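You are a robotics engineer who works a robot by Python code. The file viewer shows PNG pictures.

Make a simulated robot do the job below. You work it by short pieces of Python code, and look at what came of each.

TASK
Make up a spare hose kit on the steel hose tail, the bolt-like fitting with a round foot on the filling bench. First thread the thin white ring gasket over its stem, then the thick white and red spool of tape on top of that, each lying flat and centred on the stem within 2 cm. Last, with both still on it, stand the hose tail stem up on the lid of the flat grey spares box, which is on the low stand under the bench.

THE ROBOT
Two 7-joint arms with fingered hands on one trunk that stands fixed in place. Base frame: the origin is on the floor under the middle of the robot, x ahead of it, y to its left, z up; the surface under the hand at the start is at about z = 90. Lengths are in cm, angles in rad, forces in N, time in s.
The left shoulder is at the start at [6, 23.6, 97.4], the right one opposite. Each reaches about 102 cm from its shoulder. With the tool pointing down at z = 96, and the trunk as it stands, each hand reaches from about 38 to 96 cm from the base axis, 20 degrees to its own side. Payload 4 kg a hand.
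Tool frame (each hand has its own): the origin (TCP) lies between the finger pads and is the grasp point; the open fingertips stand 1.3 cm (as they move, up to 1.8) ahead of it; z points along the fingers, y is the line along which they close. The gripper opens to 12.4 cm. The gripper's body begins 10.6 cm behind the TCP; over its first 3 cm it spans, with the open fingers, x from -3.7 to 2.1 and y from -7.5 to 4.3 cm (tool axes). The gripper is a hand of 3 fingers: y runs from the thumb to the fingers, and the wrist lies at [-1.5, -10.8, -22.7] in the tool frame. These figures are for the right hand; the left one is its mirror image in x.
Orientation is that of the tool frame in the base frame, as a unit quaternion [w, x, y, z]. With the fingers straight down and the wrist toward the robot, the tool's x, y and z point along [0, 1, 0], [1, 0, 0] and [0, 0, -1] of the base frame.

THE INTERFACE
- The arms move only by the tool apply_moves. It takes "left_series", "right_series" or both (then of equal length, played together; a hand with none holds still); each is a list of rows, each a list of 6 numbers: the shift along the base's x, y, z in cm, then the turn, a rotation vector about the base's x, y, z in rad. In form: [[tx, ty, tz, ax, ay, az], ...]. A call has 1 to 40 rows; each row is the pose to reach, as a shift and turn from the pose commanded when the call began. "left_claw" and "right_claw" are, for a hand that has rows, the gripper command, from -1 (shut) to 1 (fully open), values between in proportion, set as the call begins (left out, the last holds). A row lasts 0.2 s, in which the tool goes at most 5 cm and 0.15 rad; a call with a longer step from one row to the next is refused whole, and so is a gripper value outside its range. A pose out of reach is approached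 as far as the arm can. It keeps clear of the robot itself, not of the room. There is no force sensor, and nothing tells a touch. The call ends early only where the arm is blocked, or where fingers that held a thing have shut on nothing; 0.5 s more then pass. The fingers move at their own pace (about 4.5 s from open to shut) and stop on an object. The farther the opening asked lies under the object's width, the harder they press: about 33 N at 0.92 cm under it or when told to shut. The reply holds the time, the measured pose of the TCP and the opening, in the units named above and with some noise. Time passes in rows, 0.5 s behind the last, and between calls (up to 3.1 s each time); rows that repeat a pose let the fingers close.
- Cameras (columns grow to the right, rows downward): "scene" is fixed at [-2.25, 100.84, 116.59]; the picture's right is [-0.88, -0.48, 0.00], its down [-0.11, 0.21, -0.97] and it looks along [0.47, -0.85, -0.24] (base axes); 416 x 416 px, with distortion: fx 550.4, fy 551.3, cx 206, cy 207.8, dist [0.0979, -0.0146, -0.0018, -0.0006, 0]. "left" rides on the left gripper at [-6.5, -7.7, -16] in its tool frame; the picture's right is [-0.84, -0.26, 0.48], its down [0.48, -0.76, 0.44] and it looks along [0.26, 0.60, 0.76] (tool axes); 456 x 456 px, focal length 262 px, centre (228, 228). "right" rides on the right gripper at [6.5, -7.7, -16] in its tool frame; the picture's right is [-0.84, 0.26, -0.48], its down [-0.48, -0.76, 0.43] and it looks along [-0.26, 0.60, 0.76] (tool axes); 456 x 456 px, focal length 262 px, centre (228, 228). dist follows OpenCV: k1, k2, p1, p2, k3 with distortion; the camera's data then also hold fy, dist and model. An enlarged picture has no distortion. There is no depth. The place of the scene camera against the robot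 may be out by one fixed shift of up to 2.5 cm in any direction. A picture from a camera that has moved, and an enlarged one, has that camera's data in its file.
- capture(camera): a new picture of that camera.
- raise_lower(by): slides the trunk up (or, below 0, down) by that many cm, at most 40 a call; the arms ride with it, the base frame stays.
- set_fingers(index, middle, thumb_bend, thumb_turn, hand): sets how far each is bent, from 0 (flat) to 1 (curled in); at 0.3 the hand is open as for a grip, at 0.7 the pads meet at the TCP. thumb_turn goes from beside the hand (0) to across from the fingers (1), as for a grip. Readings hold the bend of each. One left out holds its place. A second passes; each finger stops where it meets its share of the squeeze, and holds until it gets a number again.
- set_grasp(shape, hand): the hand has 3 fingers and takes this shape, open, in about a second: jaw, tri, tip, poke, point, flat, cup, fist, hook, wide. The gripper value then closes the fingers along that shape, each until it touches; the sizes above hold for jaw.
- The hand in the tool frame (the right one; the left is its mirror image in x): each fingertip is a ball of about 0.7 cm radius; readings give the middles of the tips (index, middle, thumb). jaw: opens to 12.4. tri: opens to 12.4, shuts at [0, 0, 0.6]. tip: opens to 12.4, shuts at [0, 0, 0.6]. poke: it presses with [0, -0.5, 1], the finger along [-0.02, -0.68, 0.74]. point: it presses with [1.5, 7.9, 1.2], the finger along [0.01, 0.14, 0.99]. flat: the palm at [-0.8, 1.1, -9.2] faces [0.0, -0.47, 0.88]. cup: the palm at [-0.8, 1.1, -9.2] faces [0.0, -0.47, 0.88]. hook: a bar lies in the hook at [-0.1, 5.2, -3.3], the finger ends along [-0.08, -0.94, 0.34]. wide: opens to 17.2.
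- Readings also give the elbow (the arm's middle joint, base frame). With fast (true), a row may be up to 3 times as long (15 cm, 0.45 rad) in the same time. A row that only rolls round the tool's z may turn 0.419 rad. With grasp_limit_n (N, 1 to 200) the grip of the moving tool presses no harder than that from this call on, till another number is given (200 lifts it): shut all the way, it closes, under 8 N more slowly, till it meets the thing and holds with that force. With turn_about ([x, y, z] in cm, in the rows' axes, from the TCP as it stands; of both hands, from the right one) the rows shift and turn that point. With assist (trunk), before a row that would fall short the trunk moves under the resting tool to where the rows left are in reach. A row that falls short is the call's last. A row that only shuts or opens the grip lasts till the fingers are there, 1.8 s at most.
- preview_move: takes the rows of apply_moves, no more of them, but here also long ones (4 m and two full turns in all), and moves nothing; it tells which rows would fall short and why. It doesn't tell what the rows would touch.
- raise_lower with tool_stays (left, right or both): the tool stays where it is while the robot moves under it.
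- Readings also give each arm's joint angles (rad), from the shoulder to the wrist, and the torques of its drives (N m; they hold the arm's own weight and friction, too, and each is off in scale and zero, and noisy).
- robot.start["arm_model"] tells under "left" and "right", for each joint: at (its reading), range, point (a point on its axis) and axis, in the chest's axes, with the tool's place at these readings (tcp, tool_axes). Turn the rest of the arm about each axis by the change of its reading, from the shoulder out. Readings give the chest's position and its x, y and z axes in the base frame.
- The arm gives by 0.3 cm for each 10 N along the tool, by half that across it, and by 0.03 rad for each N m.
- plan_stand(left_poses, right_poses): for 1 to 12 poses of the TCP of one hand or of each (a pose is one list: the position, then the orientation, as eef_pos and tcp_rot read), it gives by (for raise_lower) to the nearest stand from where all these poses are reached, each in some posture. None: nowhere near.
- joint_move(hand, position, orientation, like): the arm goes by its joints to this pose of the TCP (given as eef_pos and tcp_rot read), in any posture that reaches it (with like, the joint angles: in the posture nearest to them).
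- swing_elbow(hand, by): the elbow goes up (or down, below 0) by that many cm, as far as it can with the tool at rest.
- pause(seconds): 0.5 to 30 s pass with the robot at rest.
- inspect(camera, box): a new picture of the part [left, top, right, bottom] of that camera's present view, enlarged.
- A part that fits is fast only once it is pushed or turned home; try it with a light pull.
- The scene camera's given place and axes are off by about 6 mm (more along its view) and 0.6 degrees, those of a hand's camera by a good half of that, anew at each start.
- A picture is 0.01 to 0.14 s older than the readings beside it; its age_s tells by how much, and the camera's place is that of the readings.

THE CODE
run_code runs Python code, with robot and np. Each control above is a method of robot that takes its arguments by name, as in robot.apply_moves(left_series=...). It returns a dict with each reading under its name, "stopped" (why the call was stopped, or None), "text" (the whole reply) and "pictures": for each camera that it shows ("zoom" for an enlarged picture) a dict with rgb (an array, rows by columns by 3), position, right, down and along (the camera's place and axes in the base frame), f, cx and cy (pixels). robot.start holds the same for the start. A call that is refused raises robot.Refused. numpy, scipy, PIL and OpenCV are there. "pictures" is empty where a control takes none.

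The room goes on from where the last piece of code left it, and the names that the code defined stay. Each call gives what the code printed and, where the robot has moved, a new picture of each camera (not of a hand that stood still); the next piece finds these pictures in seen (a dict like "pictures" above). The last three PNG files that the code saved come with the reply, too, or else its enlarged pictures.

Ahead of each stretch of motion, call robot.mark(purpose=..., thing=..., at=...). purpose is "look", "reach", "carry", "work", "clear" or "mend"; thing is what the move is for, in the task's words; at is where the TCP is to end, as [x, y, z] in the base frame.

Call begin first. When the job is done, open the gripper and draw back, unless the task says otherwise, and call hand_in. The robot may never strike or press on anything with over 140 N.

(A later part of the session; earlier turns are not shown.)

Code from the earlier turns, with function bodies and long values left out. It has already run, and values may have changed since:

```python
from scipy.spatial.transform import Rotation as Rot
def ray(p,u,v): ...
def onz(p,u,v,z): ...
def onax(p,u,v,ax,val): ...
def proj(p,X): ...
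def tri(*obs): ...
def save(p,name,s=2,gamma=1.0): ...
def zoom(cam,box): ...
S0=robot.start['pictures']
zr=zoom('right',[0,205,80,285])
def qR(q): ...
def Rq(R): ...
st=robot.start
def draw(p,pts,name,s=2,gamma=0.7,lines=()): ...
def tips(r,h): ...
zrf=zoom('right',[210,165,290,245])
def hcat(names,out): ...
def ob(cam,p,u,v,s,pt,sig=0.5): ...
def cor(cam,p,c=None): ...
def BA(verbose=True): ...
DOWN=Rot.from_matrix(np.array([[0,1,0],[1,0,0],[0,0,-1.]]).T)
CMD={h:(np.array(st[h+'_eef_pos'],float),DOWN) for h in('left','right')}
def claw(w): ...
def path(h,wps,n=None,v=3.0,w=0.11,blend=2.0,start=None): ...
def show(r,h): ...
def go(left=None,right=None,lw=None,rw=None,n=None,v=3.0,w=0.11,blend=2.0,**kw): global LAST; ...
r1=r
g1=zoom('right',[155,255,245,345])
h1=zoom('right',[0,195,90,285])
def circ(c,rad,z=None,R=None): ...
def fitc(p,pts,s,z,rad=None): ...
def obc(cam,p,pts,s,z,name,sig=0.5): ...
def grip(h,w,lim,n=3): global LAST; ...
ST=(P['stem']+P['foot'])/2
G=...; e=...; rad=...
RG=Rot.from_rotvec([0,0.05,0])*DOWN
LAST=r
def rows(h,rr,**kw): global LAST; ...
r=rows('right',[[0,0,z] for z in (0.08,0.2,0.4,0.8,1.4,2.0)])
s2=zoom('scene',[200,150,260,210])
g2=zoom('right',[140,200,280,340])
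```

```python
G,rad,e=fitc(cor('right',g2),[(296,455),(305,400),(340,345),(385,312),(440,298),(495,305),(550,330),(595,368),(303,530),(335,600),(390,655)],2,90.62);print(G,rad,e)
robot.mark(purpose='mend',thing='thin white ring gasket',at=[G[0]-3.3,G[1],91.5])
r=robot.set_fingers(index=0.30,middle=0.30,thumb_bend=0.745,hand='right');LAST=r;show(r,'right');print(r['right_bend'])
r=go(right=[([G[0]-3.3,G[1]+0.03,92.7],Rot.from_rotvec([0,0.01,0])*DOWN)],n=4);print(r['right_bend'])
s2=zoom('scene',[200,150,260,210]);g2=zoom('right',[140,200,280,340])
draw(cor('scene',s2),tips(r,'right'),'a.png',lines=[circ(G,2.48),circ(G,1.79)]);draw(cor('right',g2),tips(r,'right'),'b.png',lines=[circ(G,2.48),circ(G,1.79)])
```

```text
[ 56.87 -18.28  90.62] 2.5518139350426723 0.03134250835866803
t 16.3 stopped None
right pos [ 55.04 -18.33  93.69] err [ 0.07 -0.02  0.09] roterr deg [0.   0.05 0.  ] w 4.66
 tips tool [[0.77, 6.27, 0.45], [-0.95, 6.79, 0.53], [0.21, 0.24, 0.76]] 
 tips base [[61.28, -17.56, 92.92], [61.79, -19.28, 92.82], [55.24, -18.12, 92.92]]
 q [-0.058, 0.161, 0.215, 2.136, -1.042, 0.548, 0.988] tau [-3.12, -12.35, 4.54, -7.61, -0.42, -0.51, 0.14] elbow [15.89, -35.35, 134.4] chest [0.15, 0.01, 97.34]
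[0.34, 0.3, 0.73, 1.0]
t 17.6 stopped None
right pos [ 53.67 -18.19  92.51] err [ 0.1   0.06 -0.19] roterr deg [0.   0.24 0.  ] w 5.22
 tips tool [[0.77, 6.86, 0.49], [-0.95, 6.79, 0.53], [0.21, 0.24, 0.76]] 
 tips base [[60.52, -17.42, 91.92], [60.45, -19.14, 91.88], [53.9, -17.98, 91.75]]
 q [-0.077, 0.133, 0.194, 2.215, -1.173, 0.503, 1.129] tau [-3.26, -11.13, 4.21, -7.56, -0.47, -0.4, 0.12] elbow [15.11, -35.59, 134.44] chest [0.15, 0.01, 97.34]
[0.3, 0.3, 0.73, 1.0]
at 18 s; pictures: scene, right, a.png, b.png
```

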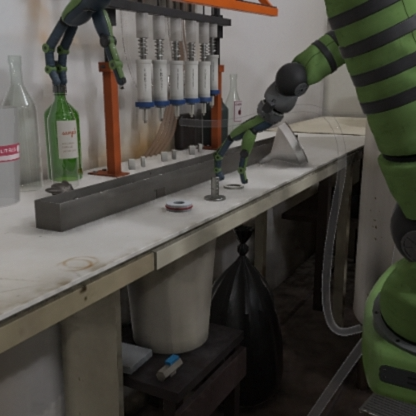

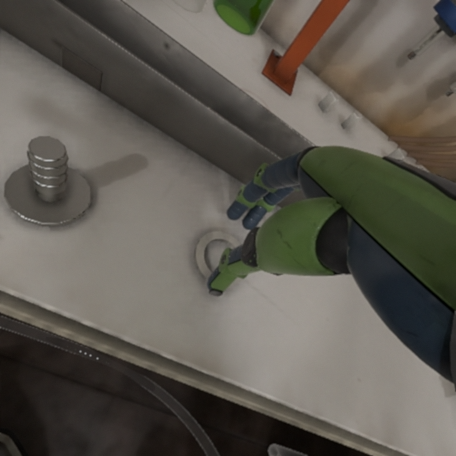

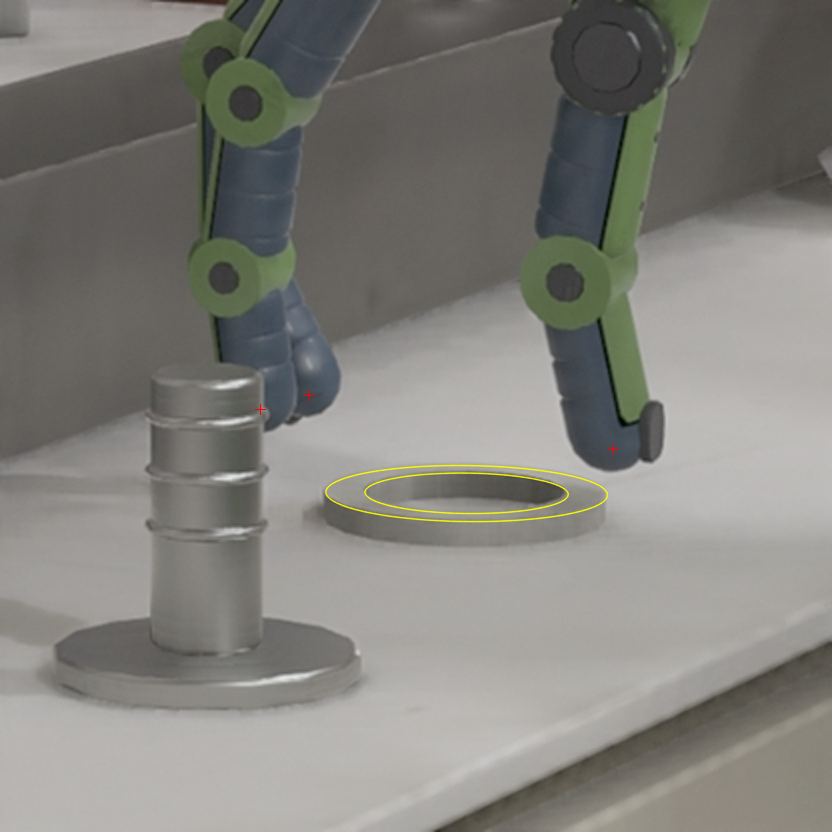

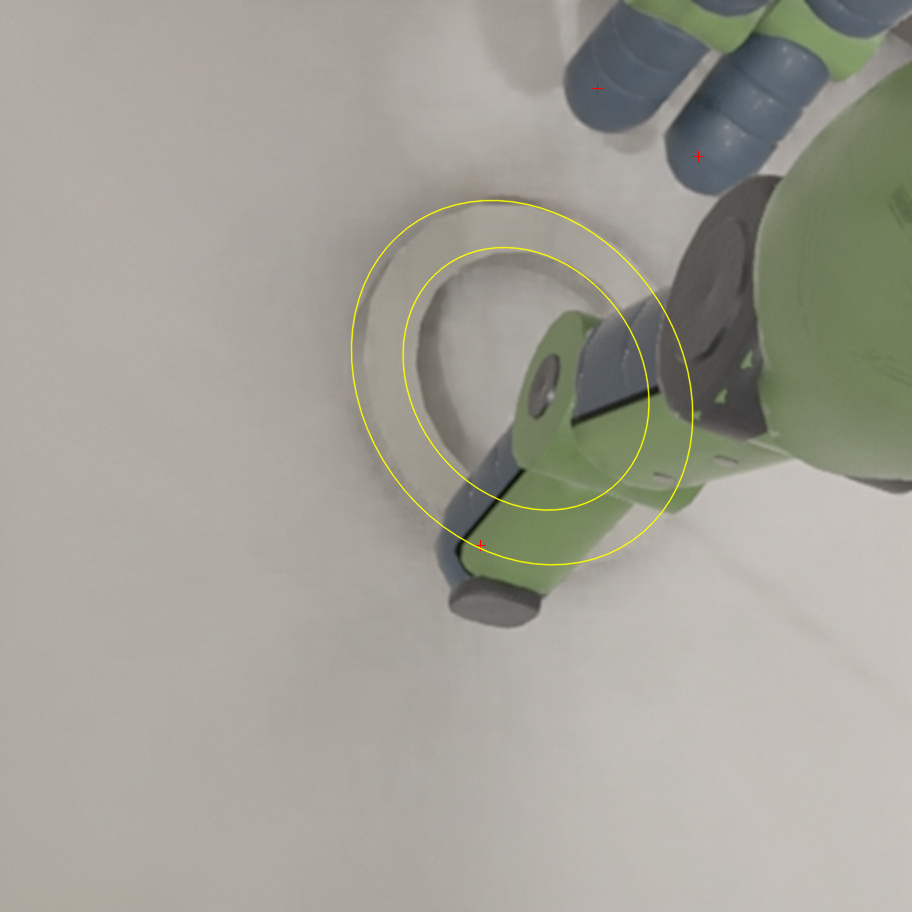

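```python
def camtool(r,p,h):
    R=qR(r[h+'_tcp_rot']).inv()
    return R.apply(np.array(p['position'])-r[h+'_eef_pos']),R.apply([p['right'],p['down'],p['along']])
for rr,pp in[(st,S0['right']),(st,zr),(st,zrf),(r1,g1),(r1,h1),(r,g2),(r,seen['right'])]:
    a,b=camtool(rr,pp,'right');print(a,b[2].round(4))
print(r['pictures'].keys())
zz=[zoom('right',[140,200,280,340]) for i in range(4)]
print([z['position'] for z in zz])
s3=zoom('scene',[212,165,252,205]);save(s3,'a.png',2.5,0.7)
```

```text
[  6.53  -7.77 -15.99] [-0.26  0.6   0.76]
[  6.53  -7.77 -15.99] [-0.26  0.6   0.76]
[  6.53  -7.77 -15.99] [-0.26  0.6   0.76]
[  6.66  -7.59 -16.  ] [-0.26  0.6   0.76]
[  6.66  -7.59 -16.  ] [-0.26  0.6   0.76]
[  6.35  -7.62 -16.14] [-0.26  0.6   0.76]
[  6.35  -7.62 -16.14] [-0.26  0.6   0.76]
dict_keys([])
[array([ 46.28, -11.84, 108.76]), array([ 46.28, -11.84, 108.76]), array([ 46.28, -11.84, 108.76]), array([ 46.28, -11.84, 108.76])]
at 18 s; pictures: a.png
```

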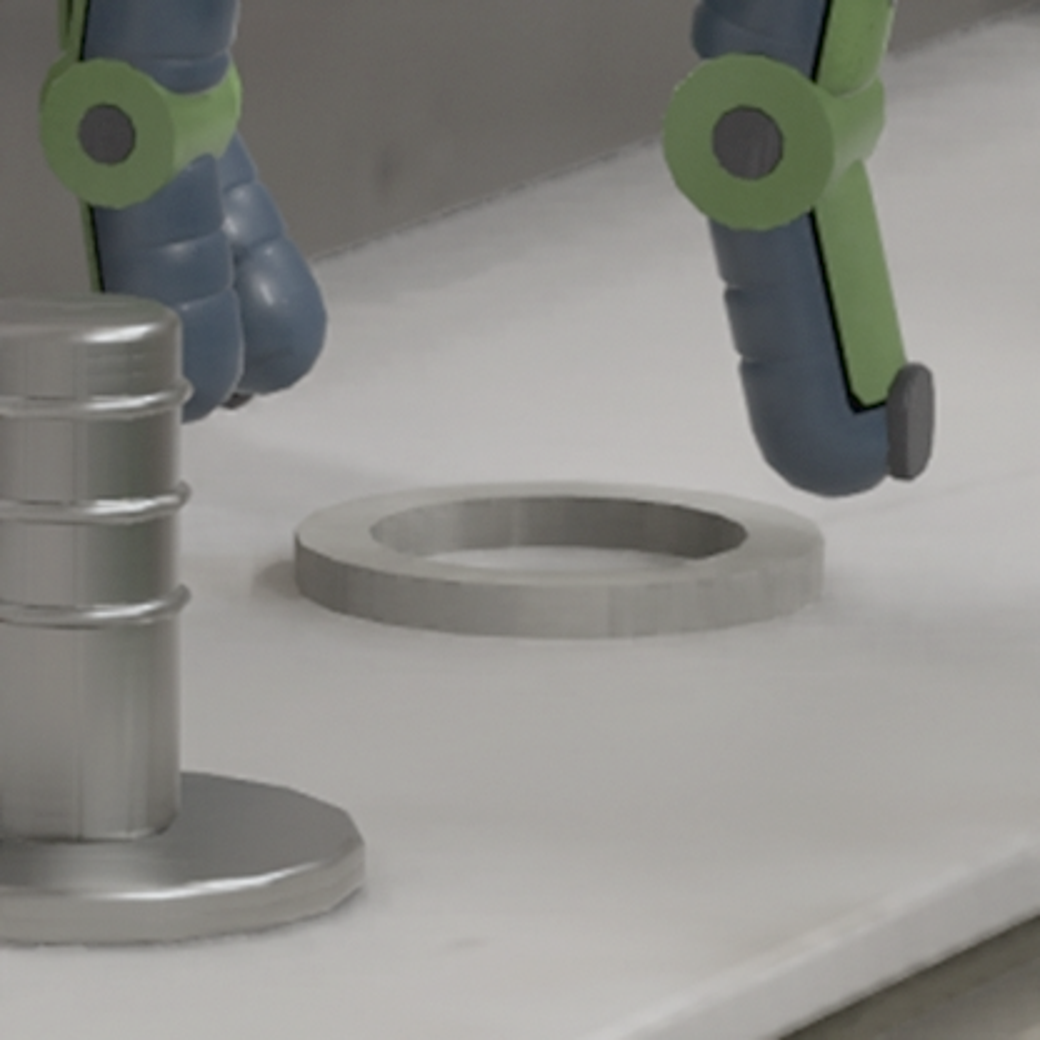

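```python
AM=robot.start['arm_model']
def FK(h,q,chest=(0.15,0.01,97.34),full=False):
    m=AM[h];R=np.eye(3);t=np.zeros(3);pts=[]
    for i in range(7):
        a=np.array(m['axis'][i]);a=a/np.linalg.norm(a);p=np.array(m['point'][i])
        pts.append(R@p+t)
        Ri=Rot.from_rotvec(a*(q[i]-m['at'][i])).as_matrix()
        t=R@(p-Ri@p)+t;R=R@Ri
    C=np.array([[1,0,-0.0016],[0,1,0],[0.0016,0,1]]).T
    X=C@(R@np.array(m['tcp'])+t)+chest;Rt=Rot.from_matrix(C@R@np.array(m['tool_axes']).T)
    return (X,Rt,np.array(pts)@C.T+chest) if full else (X,Rt)
CAMT={'right':np.array([6.5,-7.7,-16.]),'left':np.array([-6.5,-7.7,-16.])}
def best(r,p,h):
    R=qR(r[h+'_tcp_rot']);a=np.array(r[h+'_eef_pos']);b=np.array(p['position'])-R.apply(CAMT[h])
    X=(a+b)/2;q=dict(p);q['position']=X+R.apply(CAMT[h]);return X,R,q
X,R,q=best(r,g2,'right');print(X,CMD['right'][0],FK('right',r['right_joint angles'])[0])
Gn,rad,e=fitc(cor('right',q),[(417,350),(424,310),(442,280),(472,260),(510,253),(550,260),(590,280),(625,310),(424,400),(445,445),(470,472)],2,90.6);print(Gn,rad,e,'in tool',R.inv().apply(Gn-X))
T=R.apply(r['right_fingertips'])+X;print(T)
sc=cor('scene',s3)
print('gask',onax(sc,559/2.5,534/2.5,1,Gn[1]))
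for i,(u,v) in enumerate([(175,351),(258,323),(833,414)]): print(onax(sc,u/2.5,v/2.5,1,T[i,1]))
```

```text
[ 53.71 -18.27  92.58] [ 53.57 -18.25  92.7 ] [ 53.54 -18.23  92.69]
[ 56.84 -18.32  90.6 ] 1.7456860343420557 0.03900344623830554 in tool [-0.06  3.16  1.94]
[[ 60.56 -17.5   91.99]
 [ 60.49 -19.21  91.96]
 [ 53.94 -18.05  91.82]]
gask [ 56.89 -18.32  90.61]
[ 60.55 -17.5   92.16]
[ 60.56 -19.22  92.14]
[ 53.95 -18.05  92.09]
at 18 s; pictures: none, as the robot has not moved
```

```python
robot.mark(purpose='mend',thing='thin white ring gasket',at=list(CMD['right'][0]+[-0.45,-0.1,-1.27]))
r=rows('right',[[-0.25,-0.05,-0.15,0,0.003,0],[-0.45,-0.1,-0.5,0,0.007,0],[-0.45,-0.1,-0.95,0,0.01,0],[-0.45,-0.1,-1.27,0,0.01,0]],grasp_limit_n=15)
s3=zoom('scene',[212,165,252,205]);save(s3,'a.png',2.5,0.7)
g2=zoom('right',[170,190,290,310]);save(g2,'b.png',2,0.7)
```

```text
t 18.9 stopped None
right pos [ 53.12 -18.34  91.41] err [-0.    0.01 -0.02] roterr deg [ 0.24 -0.25  0.16] w 5.22
 tips tool [[0.77, 6.86, 0.49], [-0.95, 6.79, 0.53], [0.21, 0.24, 0.76]] 
 tips base [[59.97, -17.55, 90.82], [59.9, -19.27, 90.77], [53.35, -18.13, 90.65]]
 q [-0.077, 0.138, 0.182, 2.246, -1.23, 0.476, 1.189] tau [-2.39, -10.28, 4.06, -6.93, -0.22, -0.36, 0.05] elbow [14.97, -35.47, 134.26] chest [0.13, 0.01, 97.35]
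at 19 s; pictures: scene, right, a.png, b.png
```

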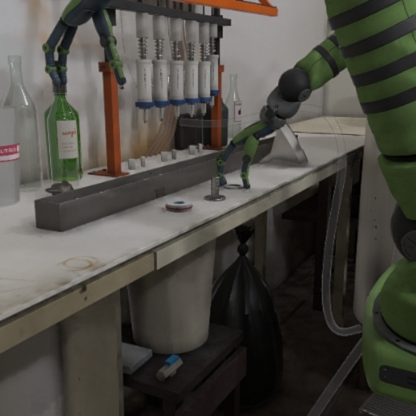

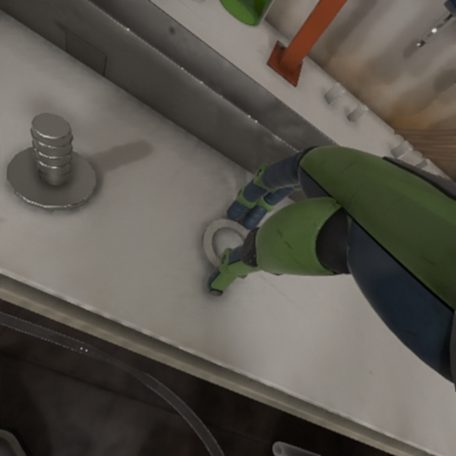

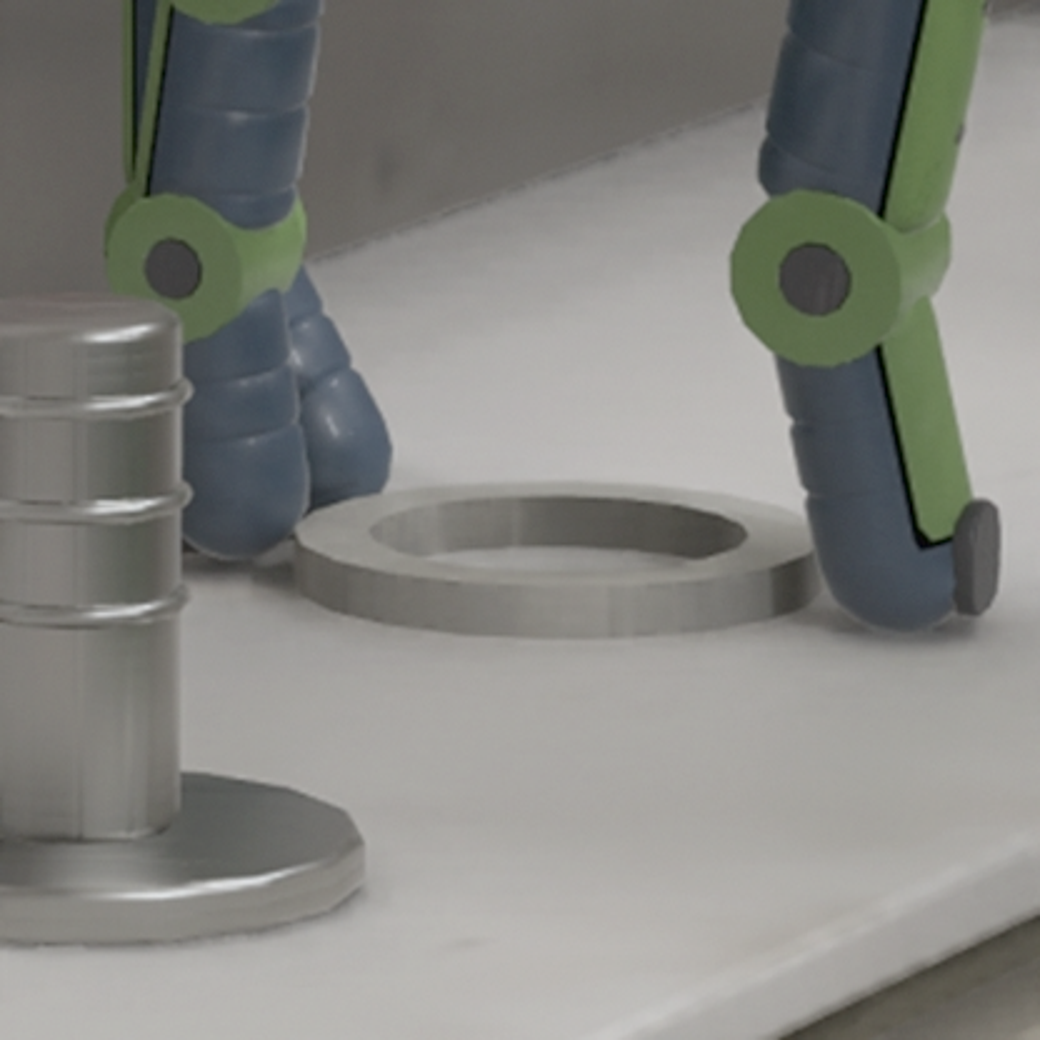

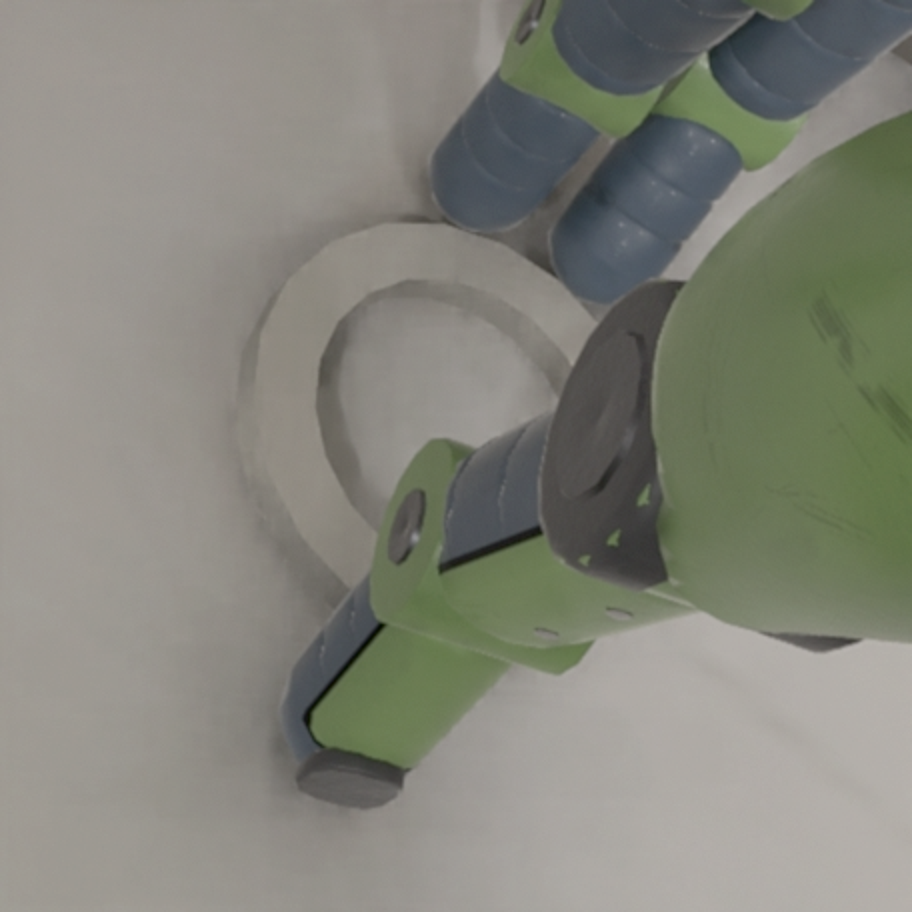

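```python
r=robot.set_fingers(index=0.325,middle=0.325,thumb_bend=0.772,hand='right');LAST=r;show(r,'right');print(r['right_bend'])
s3=zoom('scene',[212,165,252,205]);save(s3,'a.png',2.5,0.7)
g2=zoom('right',[170,190,290,310]);save(g2,'b.png',2,0.7)
```

```text
t 20.3 stopped None
right pos [ 53.21 -18.29  91.47] err [0.09 0.06 0.04] roterr deg [ 0.24 -0.25  0.16] w 4.18
 tips tool [[0.73, 6.55, 0.42], [-0.9, 6.51, 0.45], [0.31, 1.01, 0.62]] 
 tips base [[59.75, -17.54, 90.95], [59.71, -19.17, 90.91], [54.21, -17.97, 90.84]]
 q [-0.077, 0.138, 0.182, 2.244, -1.232, 0.48, 1.19] tau [-3.02, -9.9, 3.86, -5.21, 0.03, -0.06, 0.04] elbow [15.35, -35.77, 134.41] chest [0.14, 0.01, 97.35]
[0.32, 0.32, 0.77, 1.0]
at 20 s; pictures: scene, right, a.png, b.png
```

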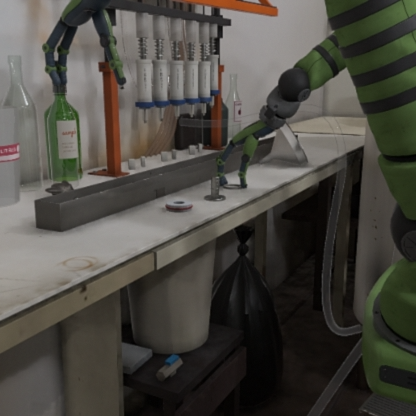

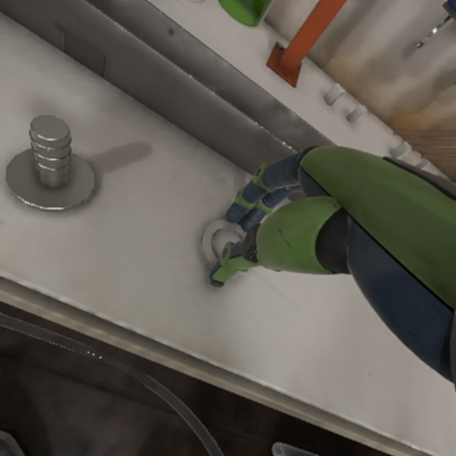

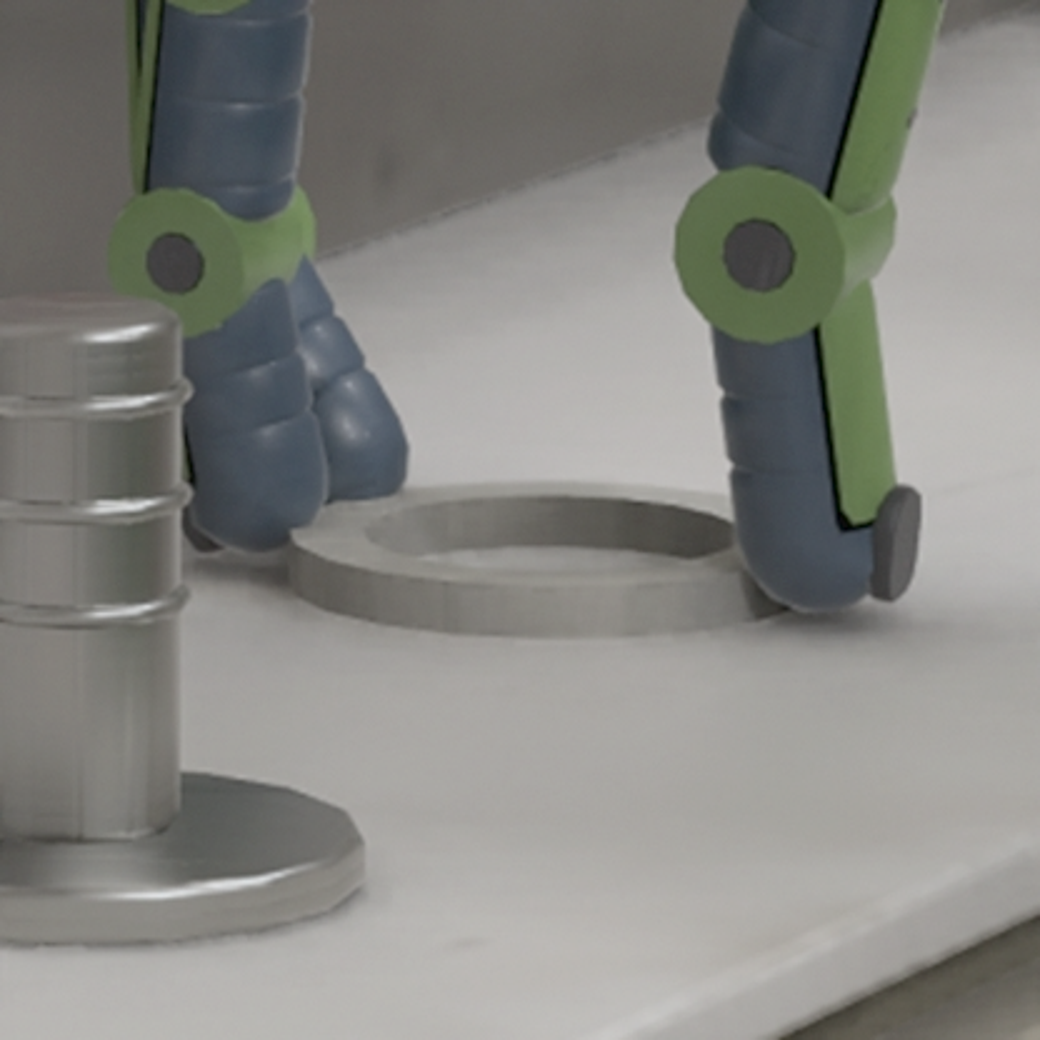

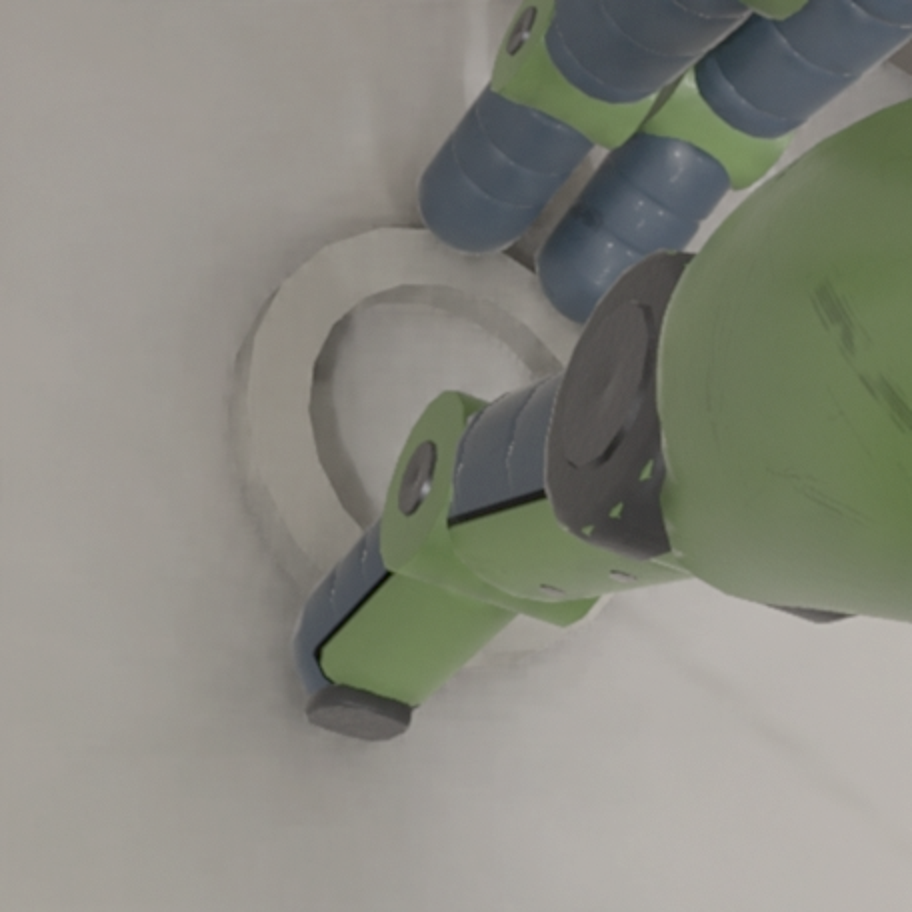

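```python
r=robot.set_fingers(thumb_bend=0.756,hand='right');LAST=r;show(r,'right');print(r['right_bend'])
r=rows('right',[[0,0,-0.15,0,-0.004,0],[0,0,-0.3,0,-0.008,0]])
s3=zoom('scene',[212,165,252,205]);save(s3,'a.png',2.5,0.7)
g2=zoom('right',[170,190,290,310]);save(g2,'b.png',2,0.7)
```

```text
t 21.6 stopped None
right pos [ 53.07 -18.49  91.43] err [-0.05 -0.14  0.  ] roterr deg [ 0.   -0.17  0.  ] w 4.51
 tips tool [[0.92, 6.54, 0.48], [-0.94, 6.56, 0.59], [0.3, 0.59, 0.5]] 
 tips base [[59.6, -17.57, 90.84], [59.62, -19.43, 90.73], [53.65, -18.19, 90.92]]
 q [-0.077, 0.136, 0.182, 2.244, -1.229, 0.483, 1.185] tau [-3.23, -9.61, 4.17, -5.75, -0.14, -0.55, 0.06] elbow [15.27, -35.53, 134.6] chest [0.12, 0.01, 97.35]
[0.32, 0.32, 0.74, 1.0]
t 22.3 stopped None
right pos [ 53.28 -18.33  91.26] err [0.16 0.02 0.13] roterr deg [-0.16 -0.36 -0.16] w 4.43
 tips tool [[0.79, 6.6, 0.48], [-0.78, 6.46, 0.48], [0.3, 0.59, 0.5]] 
 tips base [[59.88, -17.56, 90.74], [59.73, -19.13, 90.75], [53.87, -18.03, 90.76]]
 q [-0.082, 0.138, 0.176, 2.253, -1.269, 0.476, 1.223] tau [-2.35, -8.99, 4.0, -5.26, -0.13, -0.59, 0.15] elbow [15.34, -35.22, 134.28] chest [0.12, 0.01, 97.35]
at 22 s; pictures: scene, a.png, b.png
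```

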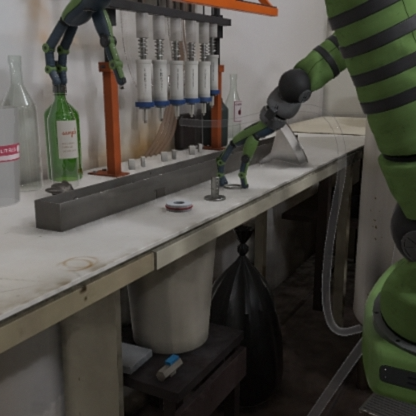

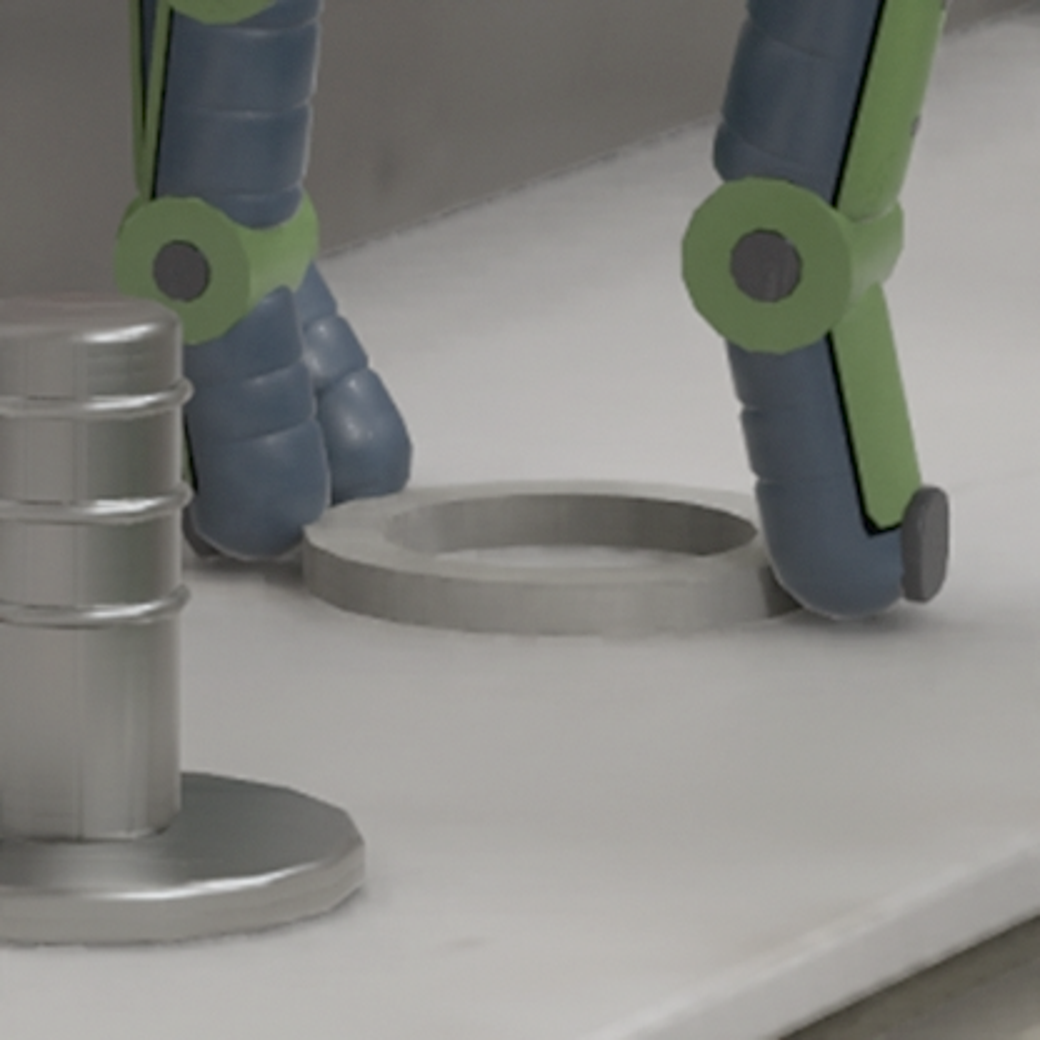

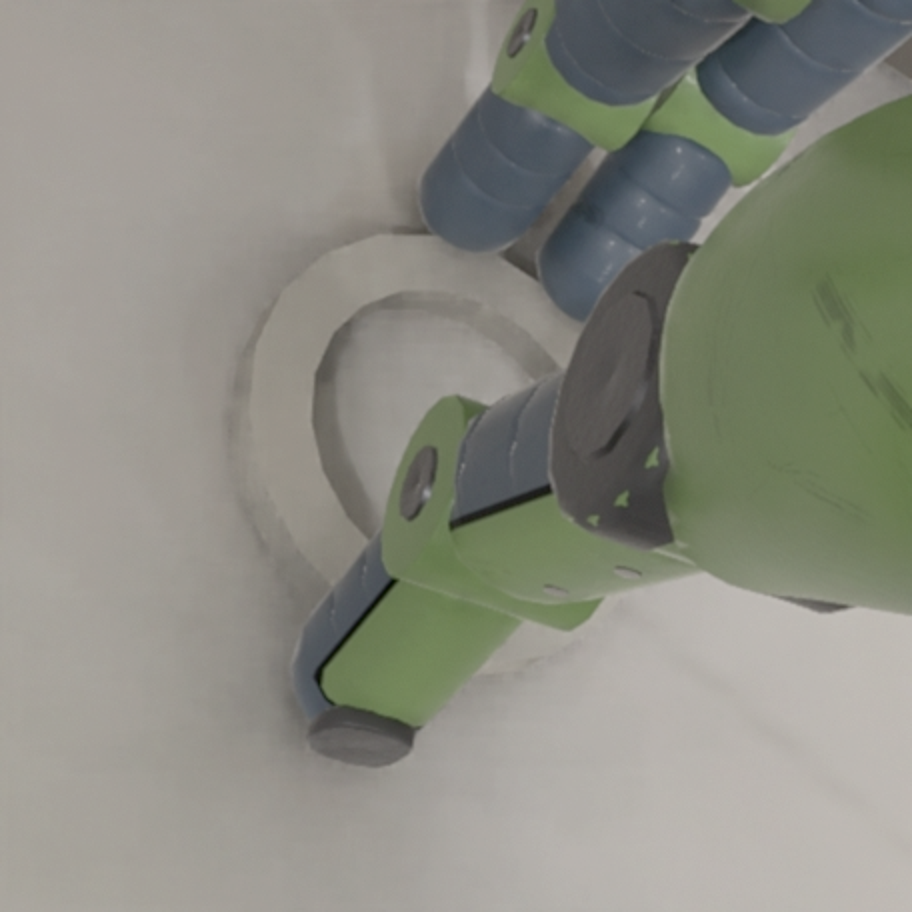

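```python
r=rows('right',[[0,0,-0.13,0,-0.02,0],[0,0,-0.26,0,-0.04,0]])
s3=zoom('scene',[212,165,252,205]);save(s3,'a.png',2.5,0.7)
robot.mark(purpose='carry',thing='thin white ring gasket',at=[ST[0]-3.55,ST[1],91.9])
r=rows('right',[[0,0,z] for z in (0.25,0.6,1.1,1.7,2.2)])
s4=zoom('scene',[212,165,252,205]);save(s4,'b.png',2.5,0.7)
g2=zoom('right',[170,190,290,310]);save(g2,'c.png',2,0.7)
```

```text
t 23.3 stopped None
right pos [ 53.14 -18.32  91.07] err [0.02 0.03 0.2 ] roterr deg [ 0.16 -0.02  0.16] w 4.6
 tips tool [[0.83, 6.69, 0.56], [-0.99, 6.64, 0.48], [0.16, 0.56, 0.55]] 
 tips base [[59.84, -17.47, 90.7], [59.79, -19.29, 90.78], [53.71, -18.16, 90.54]]
 q [-0.091, 0.131, 0.164, 2.281, -1.381, 0.45, 1.33] tau [-1.29, -6.23, 3.37, -4.88, -0.24, -0.18, 0.08] elbow [14.54, -35.38, 134.71] chest [0.09, 0.02, 97.35]
t 24.7 stopped None
right pos [ 53.08 -18.25  92.96] err [-0.04  0.1  -0.11] roterr deg [-0.    0.15  0.24] w 4.14
 tips tool [[0.86, 6.55, 0.6], [-0.95, 6.56, 0.51], [0.33, 1.01, 0.5]] 
 tips base [[59.64, -17.36, 92.53], [59.65, -19.17, 92.62], [54.1, -17.92, 92.49]]
 q [-0.093, 0.099, 0.183, 2.258, -1.257, 0.478, 1.211] tau [-2.86, -10.98, 4.78, -7.58, -0.36, -0.33, 0.07] elbow [13.59, -35.29, 134.74] chest [0.14, 0.01, 97.34]
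at 25 s; pictures: scene, right, a.png, b.png, c.png
```

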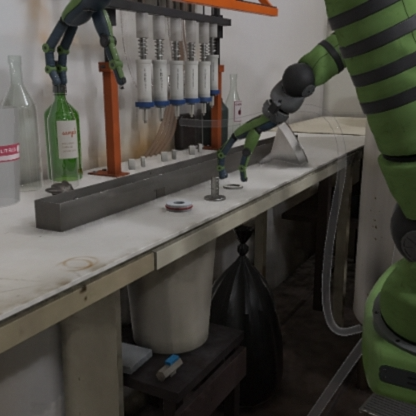

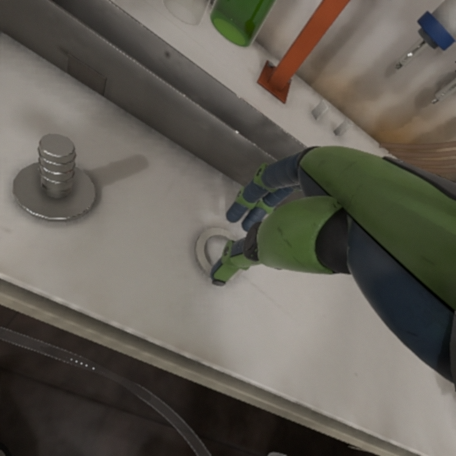

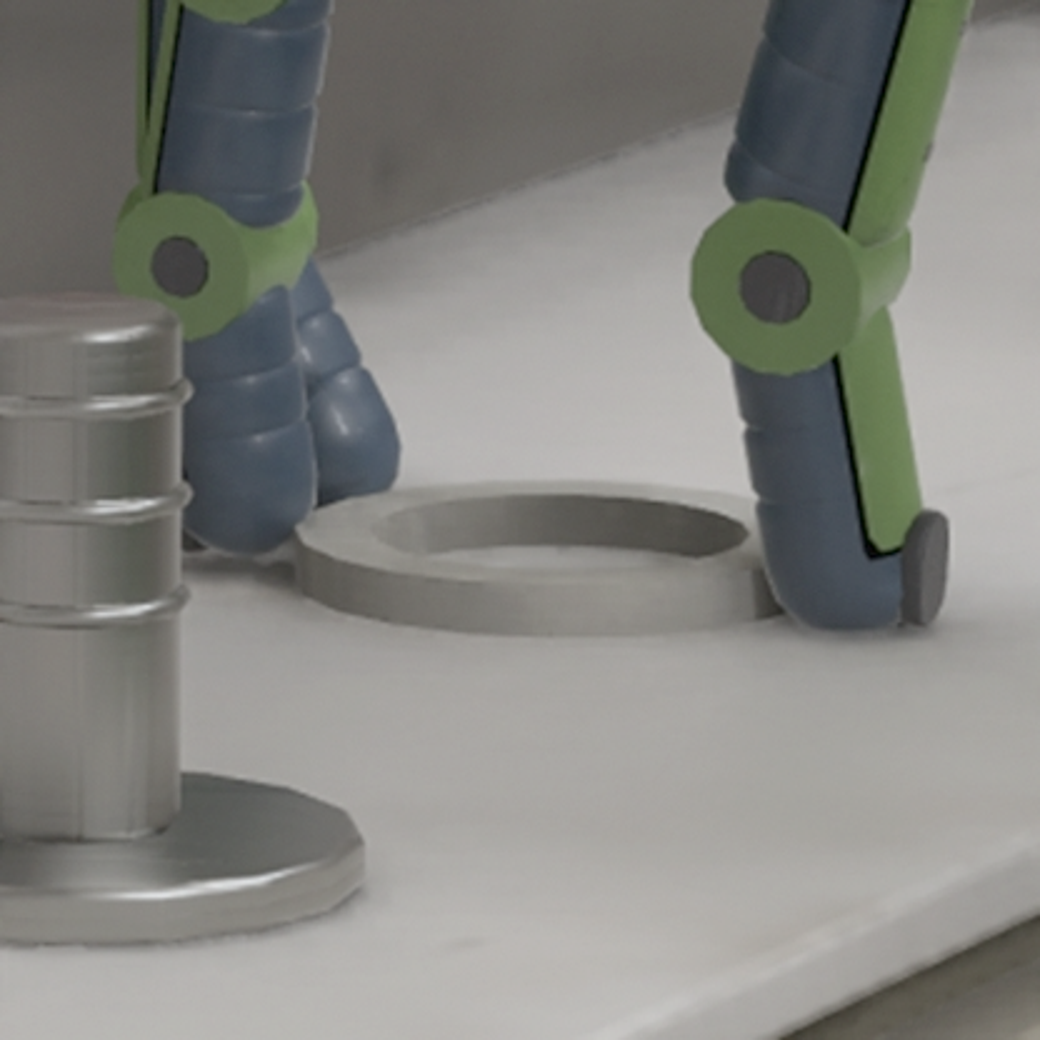

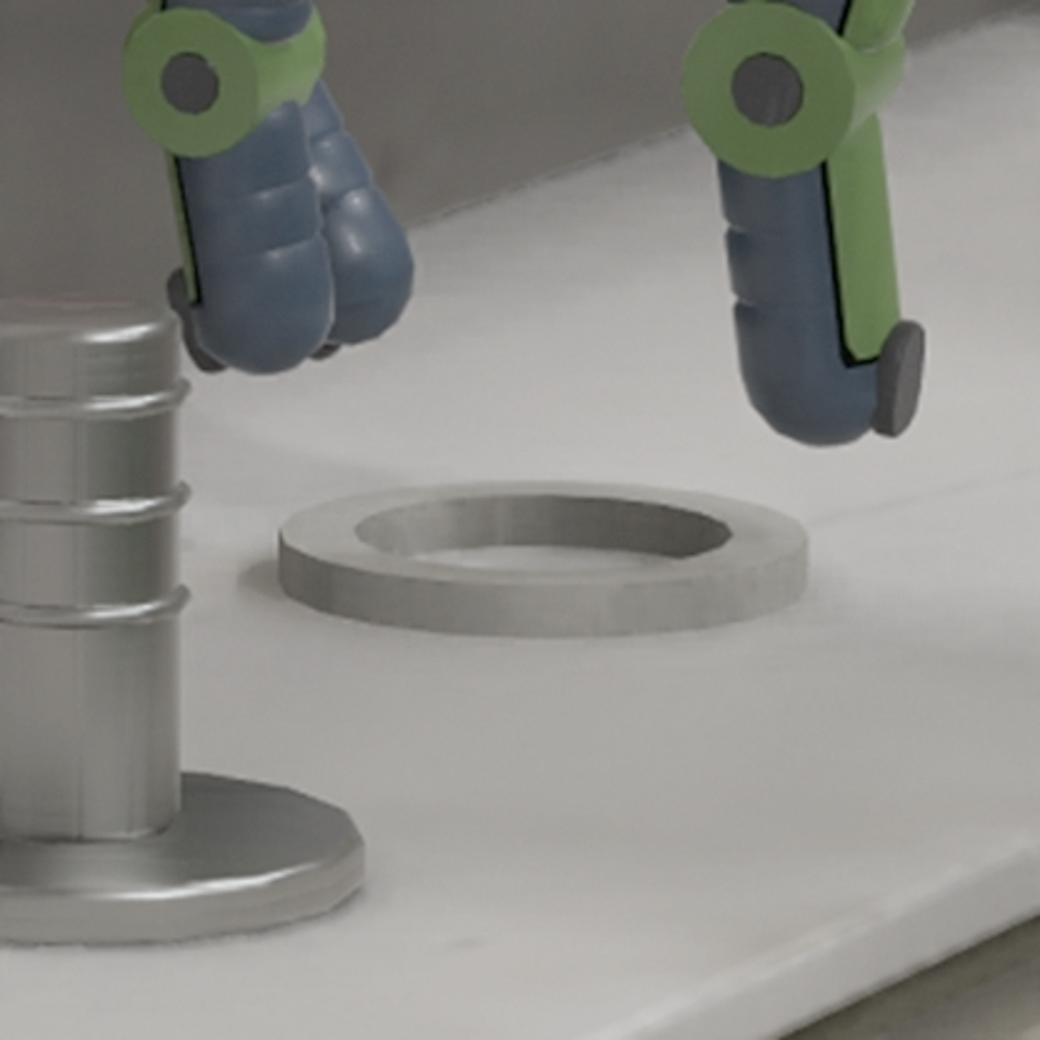

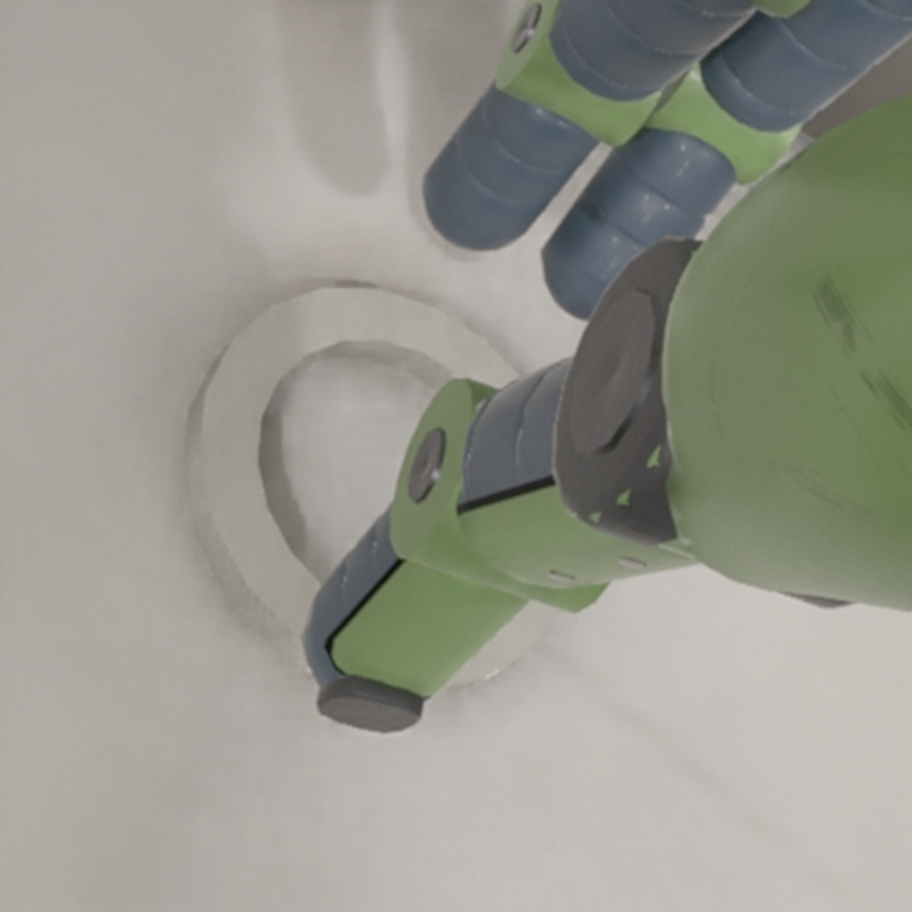

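```python
print(r['right_bend'])
robot.mark(purpose='mend',thing='thin white ring gasket',at=[52.5,-18.35,91.2])
r=robot.set_fingers(index=0.272,middle=0.272,hand='right');LAST=r;show(r,'right');print(r['right_bend'])
s4=zoom('scene',[212,165,252,205]);save(s4,'b.png',2.5,0.7)
g2=zoom('right',[170,180,290,300]);save(g2,'c.png',2,0.7)
```

```text
[0.32, 0.32, 0.76, 1.0]
t 25.6 stopped None
right pos [ 53.09 -18.25  92.97] err [-0.03  0.1  -0.1 ] roterr deg [-0.    0.15  0.24] w 5.01
 tips tool [[0.83, 7.46, 0.36], [-0.85, 7.49, 0.51], [0.33, 1.01, 0.5]] 
 tips base [[60.55, -17.39, 92.8], [60.59, -19.07, 92.65], [54.11, -17.92, 92.5]]
 q [-0.093, 0.099, 0.183, 2.258, -1.257, 0.478, 1.211] tau [-2.91, -10.59, 3.94, -7.75, -0.4, -0.38, 0.11] elbow [13.59, -35.29, 134.74] chest [0.14, 0.01, 97.34]
[0.27, 0.27, 0.76, 1.0]
at 26 s; pictures: scene, right, b.png, c.png
```

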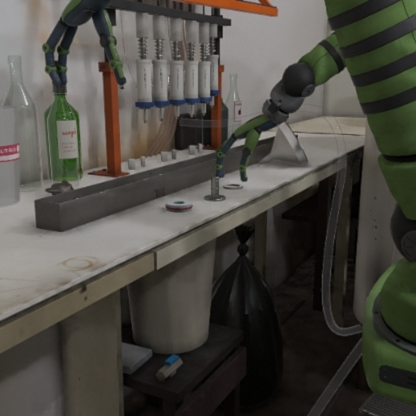

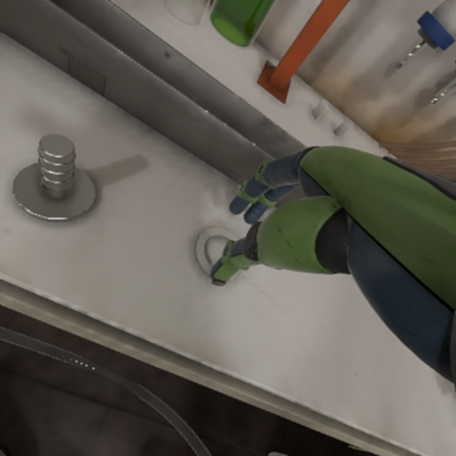

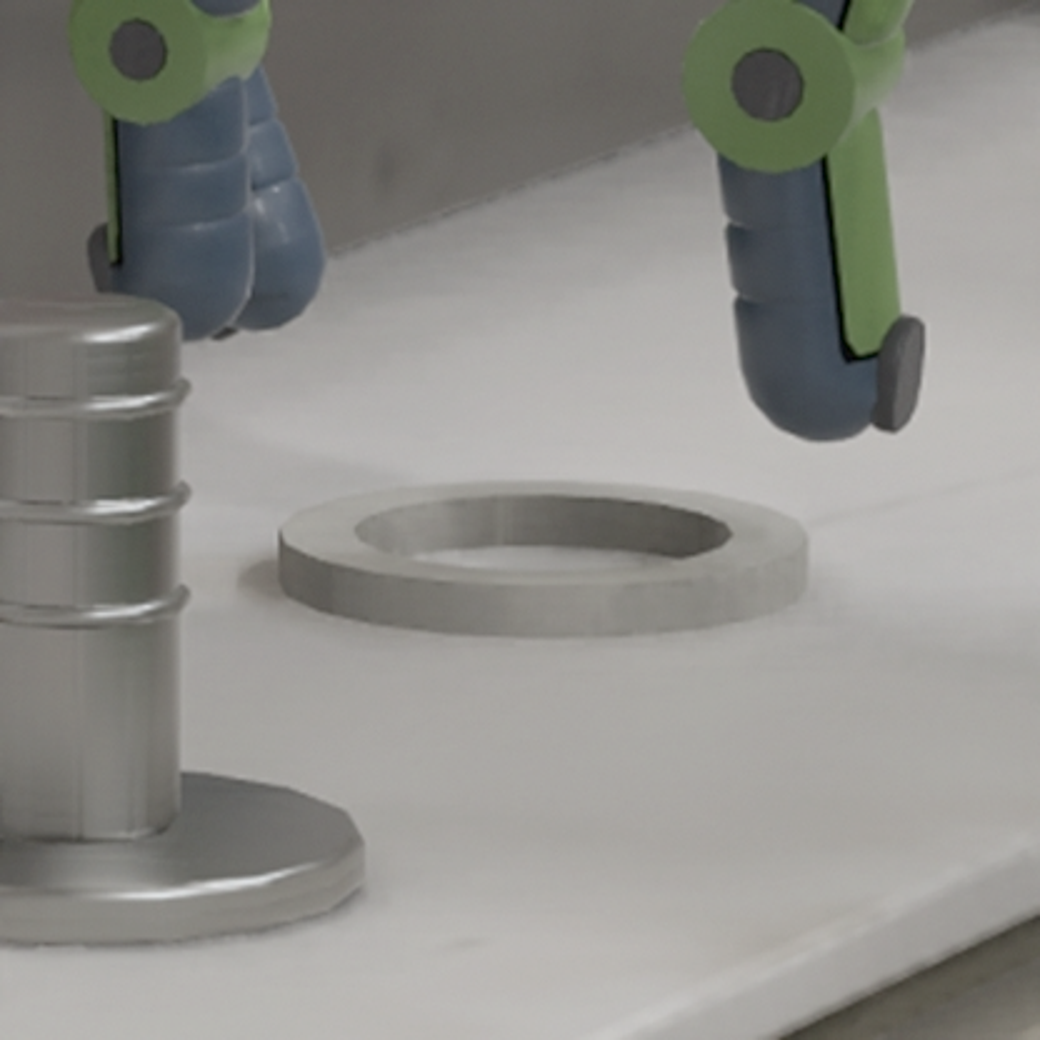

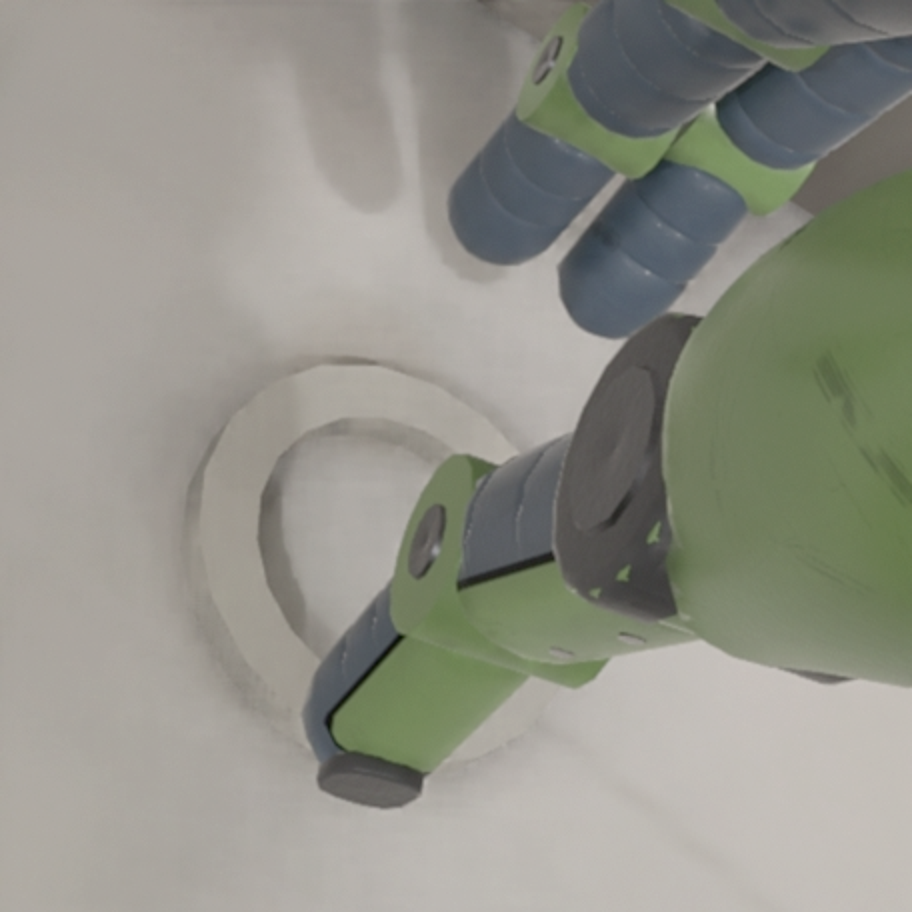

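```python
r=rows('right',[[-0.25,0,-0.2,-0.04,0.02,0],[-0.47,-0.03,-0.7,-0.09,0.05,0],[-0.49,-0.04,-1.25,-0.1,0.055,0],[-0.47,-0.04,-1.70,-0.1,0.055,0]],grasp_limit_n=1.5)
s4=zoom('scene',[212,165,252,205]);save(s4,'a.png',2.5,0.7)
r=robot.set_fingers(thumb_bend=0.80,hand='right');LAST=r;show(r,'right');print(r['right_bend'])
s5=zoom('scene',[212,165,252,205]);save(s5,'b.png',2.5,0.7)
g2=zoom('right',[170,180,290,300]);save(g2,'c.png',2,0.7)
```

```text
t 27.0 stopped None
right pos [ 52.61 -18.13  91.37] err [-0.04  0.26  0.  ] roterr deg [ 0.3  -0.16  0.25] w 5.09
 tips tool [[0.83, 7.46, 0.36], [-0.85, 7.49, 0.51], [0.33, 1.01, 0.5]] 
 tips base [[60.05, -17.3, 90.75], [60.09, -18.99, 90.76], [53.61, -17.84, 90.82]]
 q [-0.126, 0.155, 0.192, 2.248, -1.288, 0.588, 1.225] tau [-1.71, -11.32, 3.62, -6.66, -0.25, -0.13, 0.1] elbow [16.02, -34.84, 134.3] chest [0.14, 0.02, 97.35]
t 28.4 stopped None
right pos [ 52.57 -18.32  91.41] err [-0.08  0.07  0.04] roterr deg [ 0.22 -0.24  0.17] w 4.51
 tips tool [[0.83, 7.46, 0.36], [-0.91, 7.56, 0.54], [0.39, 1.61, 0.51]] 
 tips base [[60.02, -17.5, 90.8], [60.12, -19.25, 90.79], [54.17, -17.98, 90.83]]
 q [-0.126, 0.155, 0.192, 2.246, -1.288, 0.588, 1.225] tau [-2.79, -10.35, 4.58, -6.67, -0.34, -0.31, 0.12] elbow [15.93, -34.85, 134.31] chest [0.14, 0.01, 97.34]
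[0.27, 0.27, 0.78, 1.0]
at 28 s; pictures: scene, right, a.png, b.png, c.png
```

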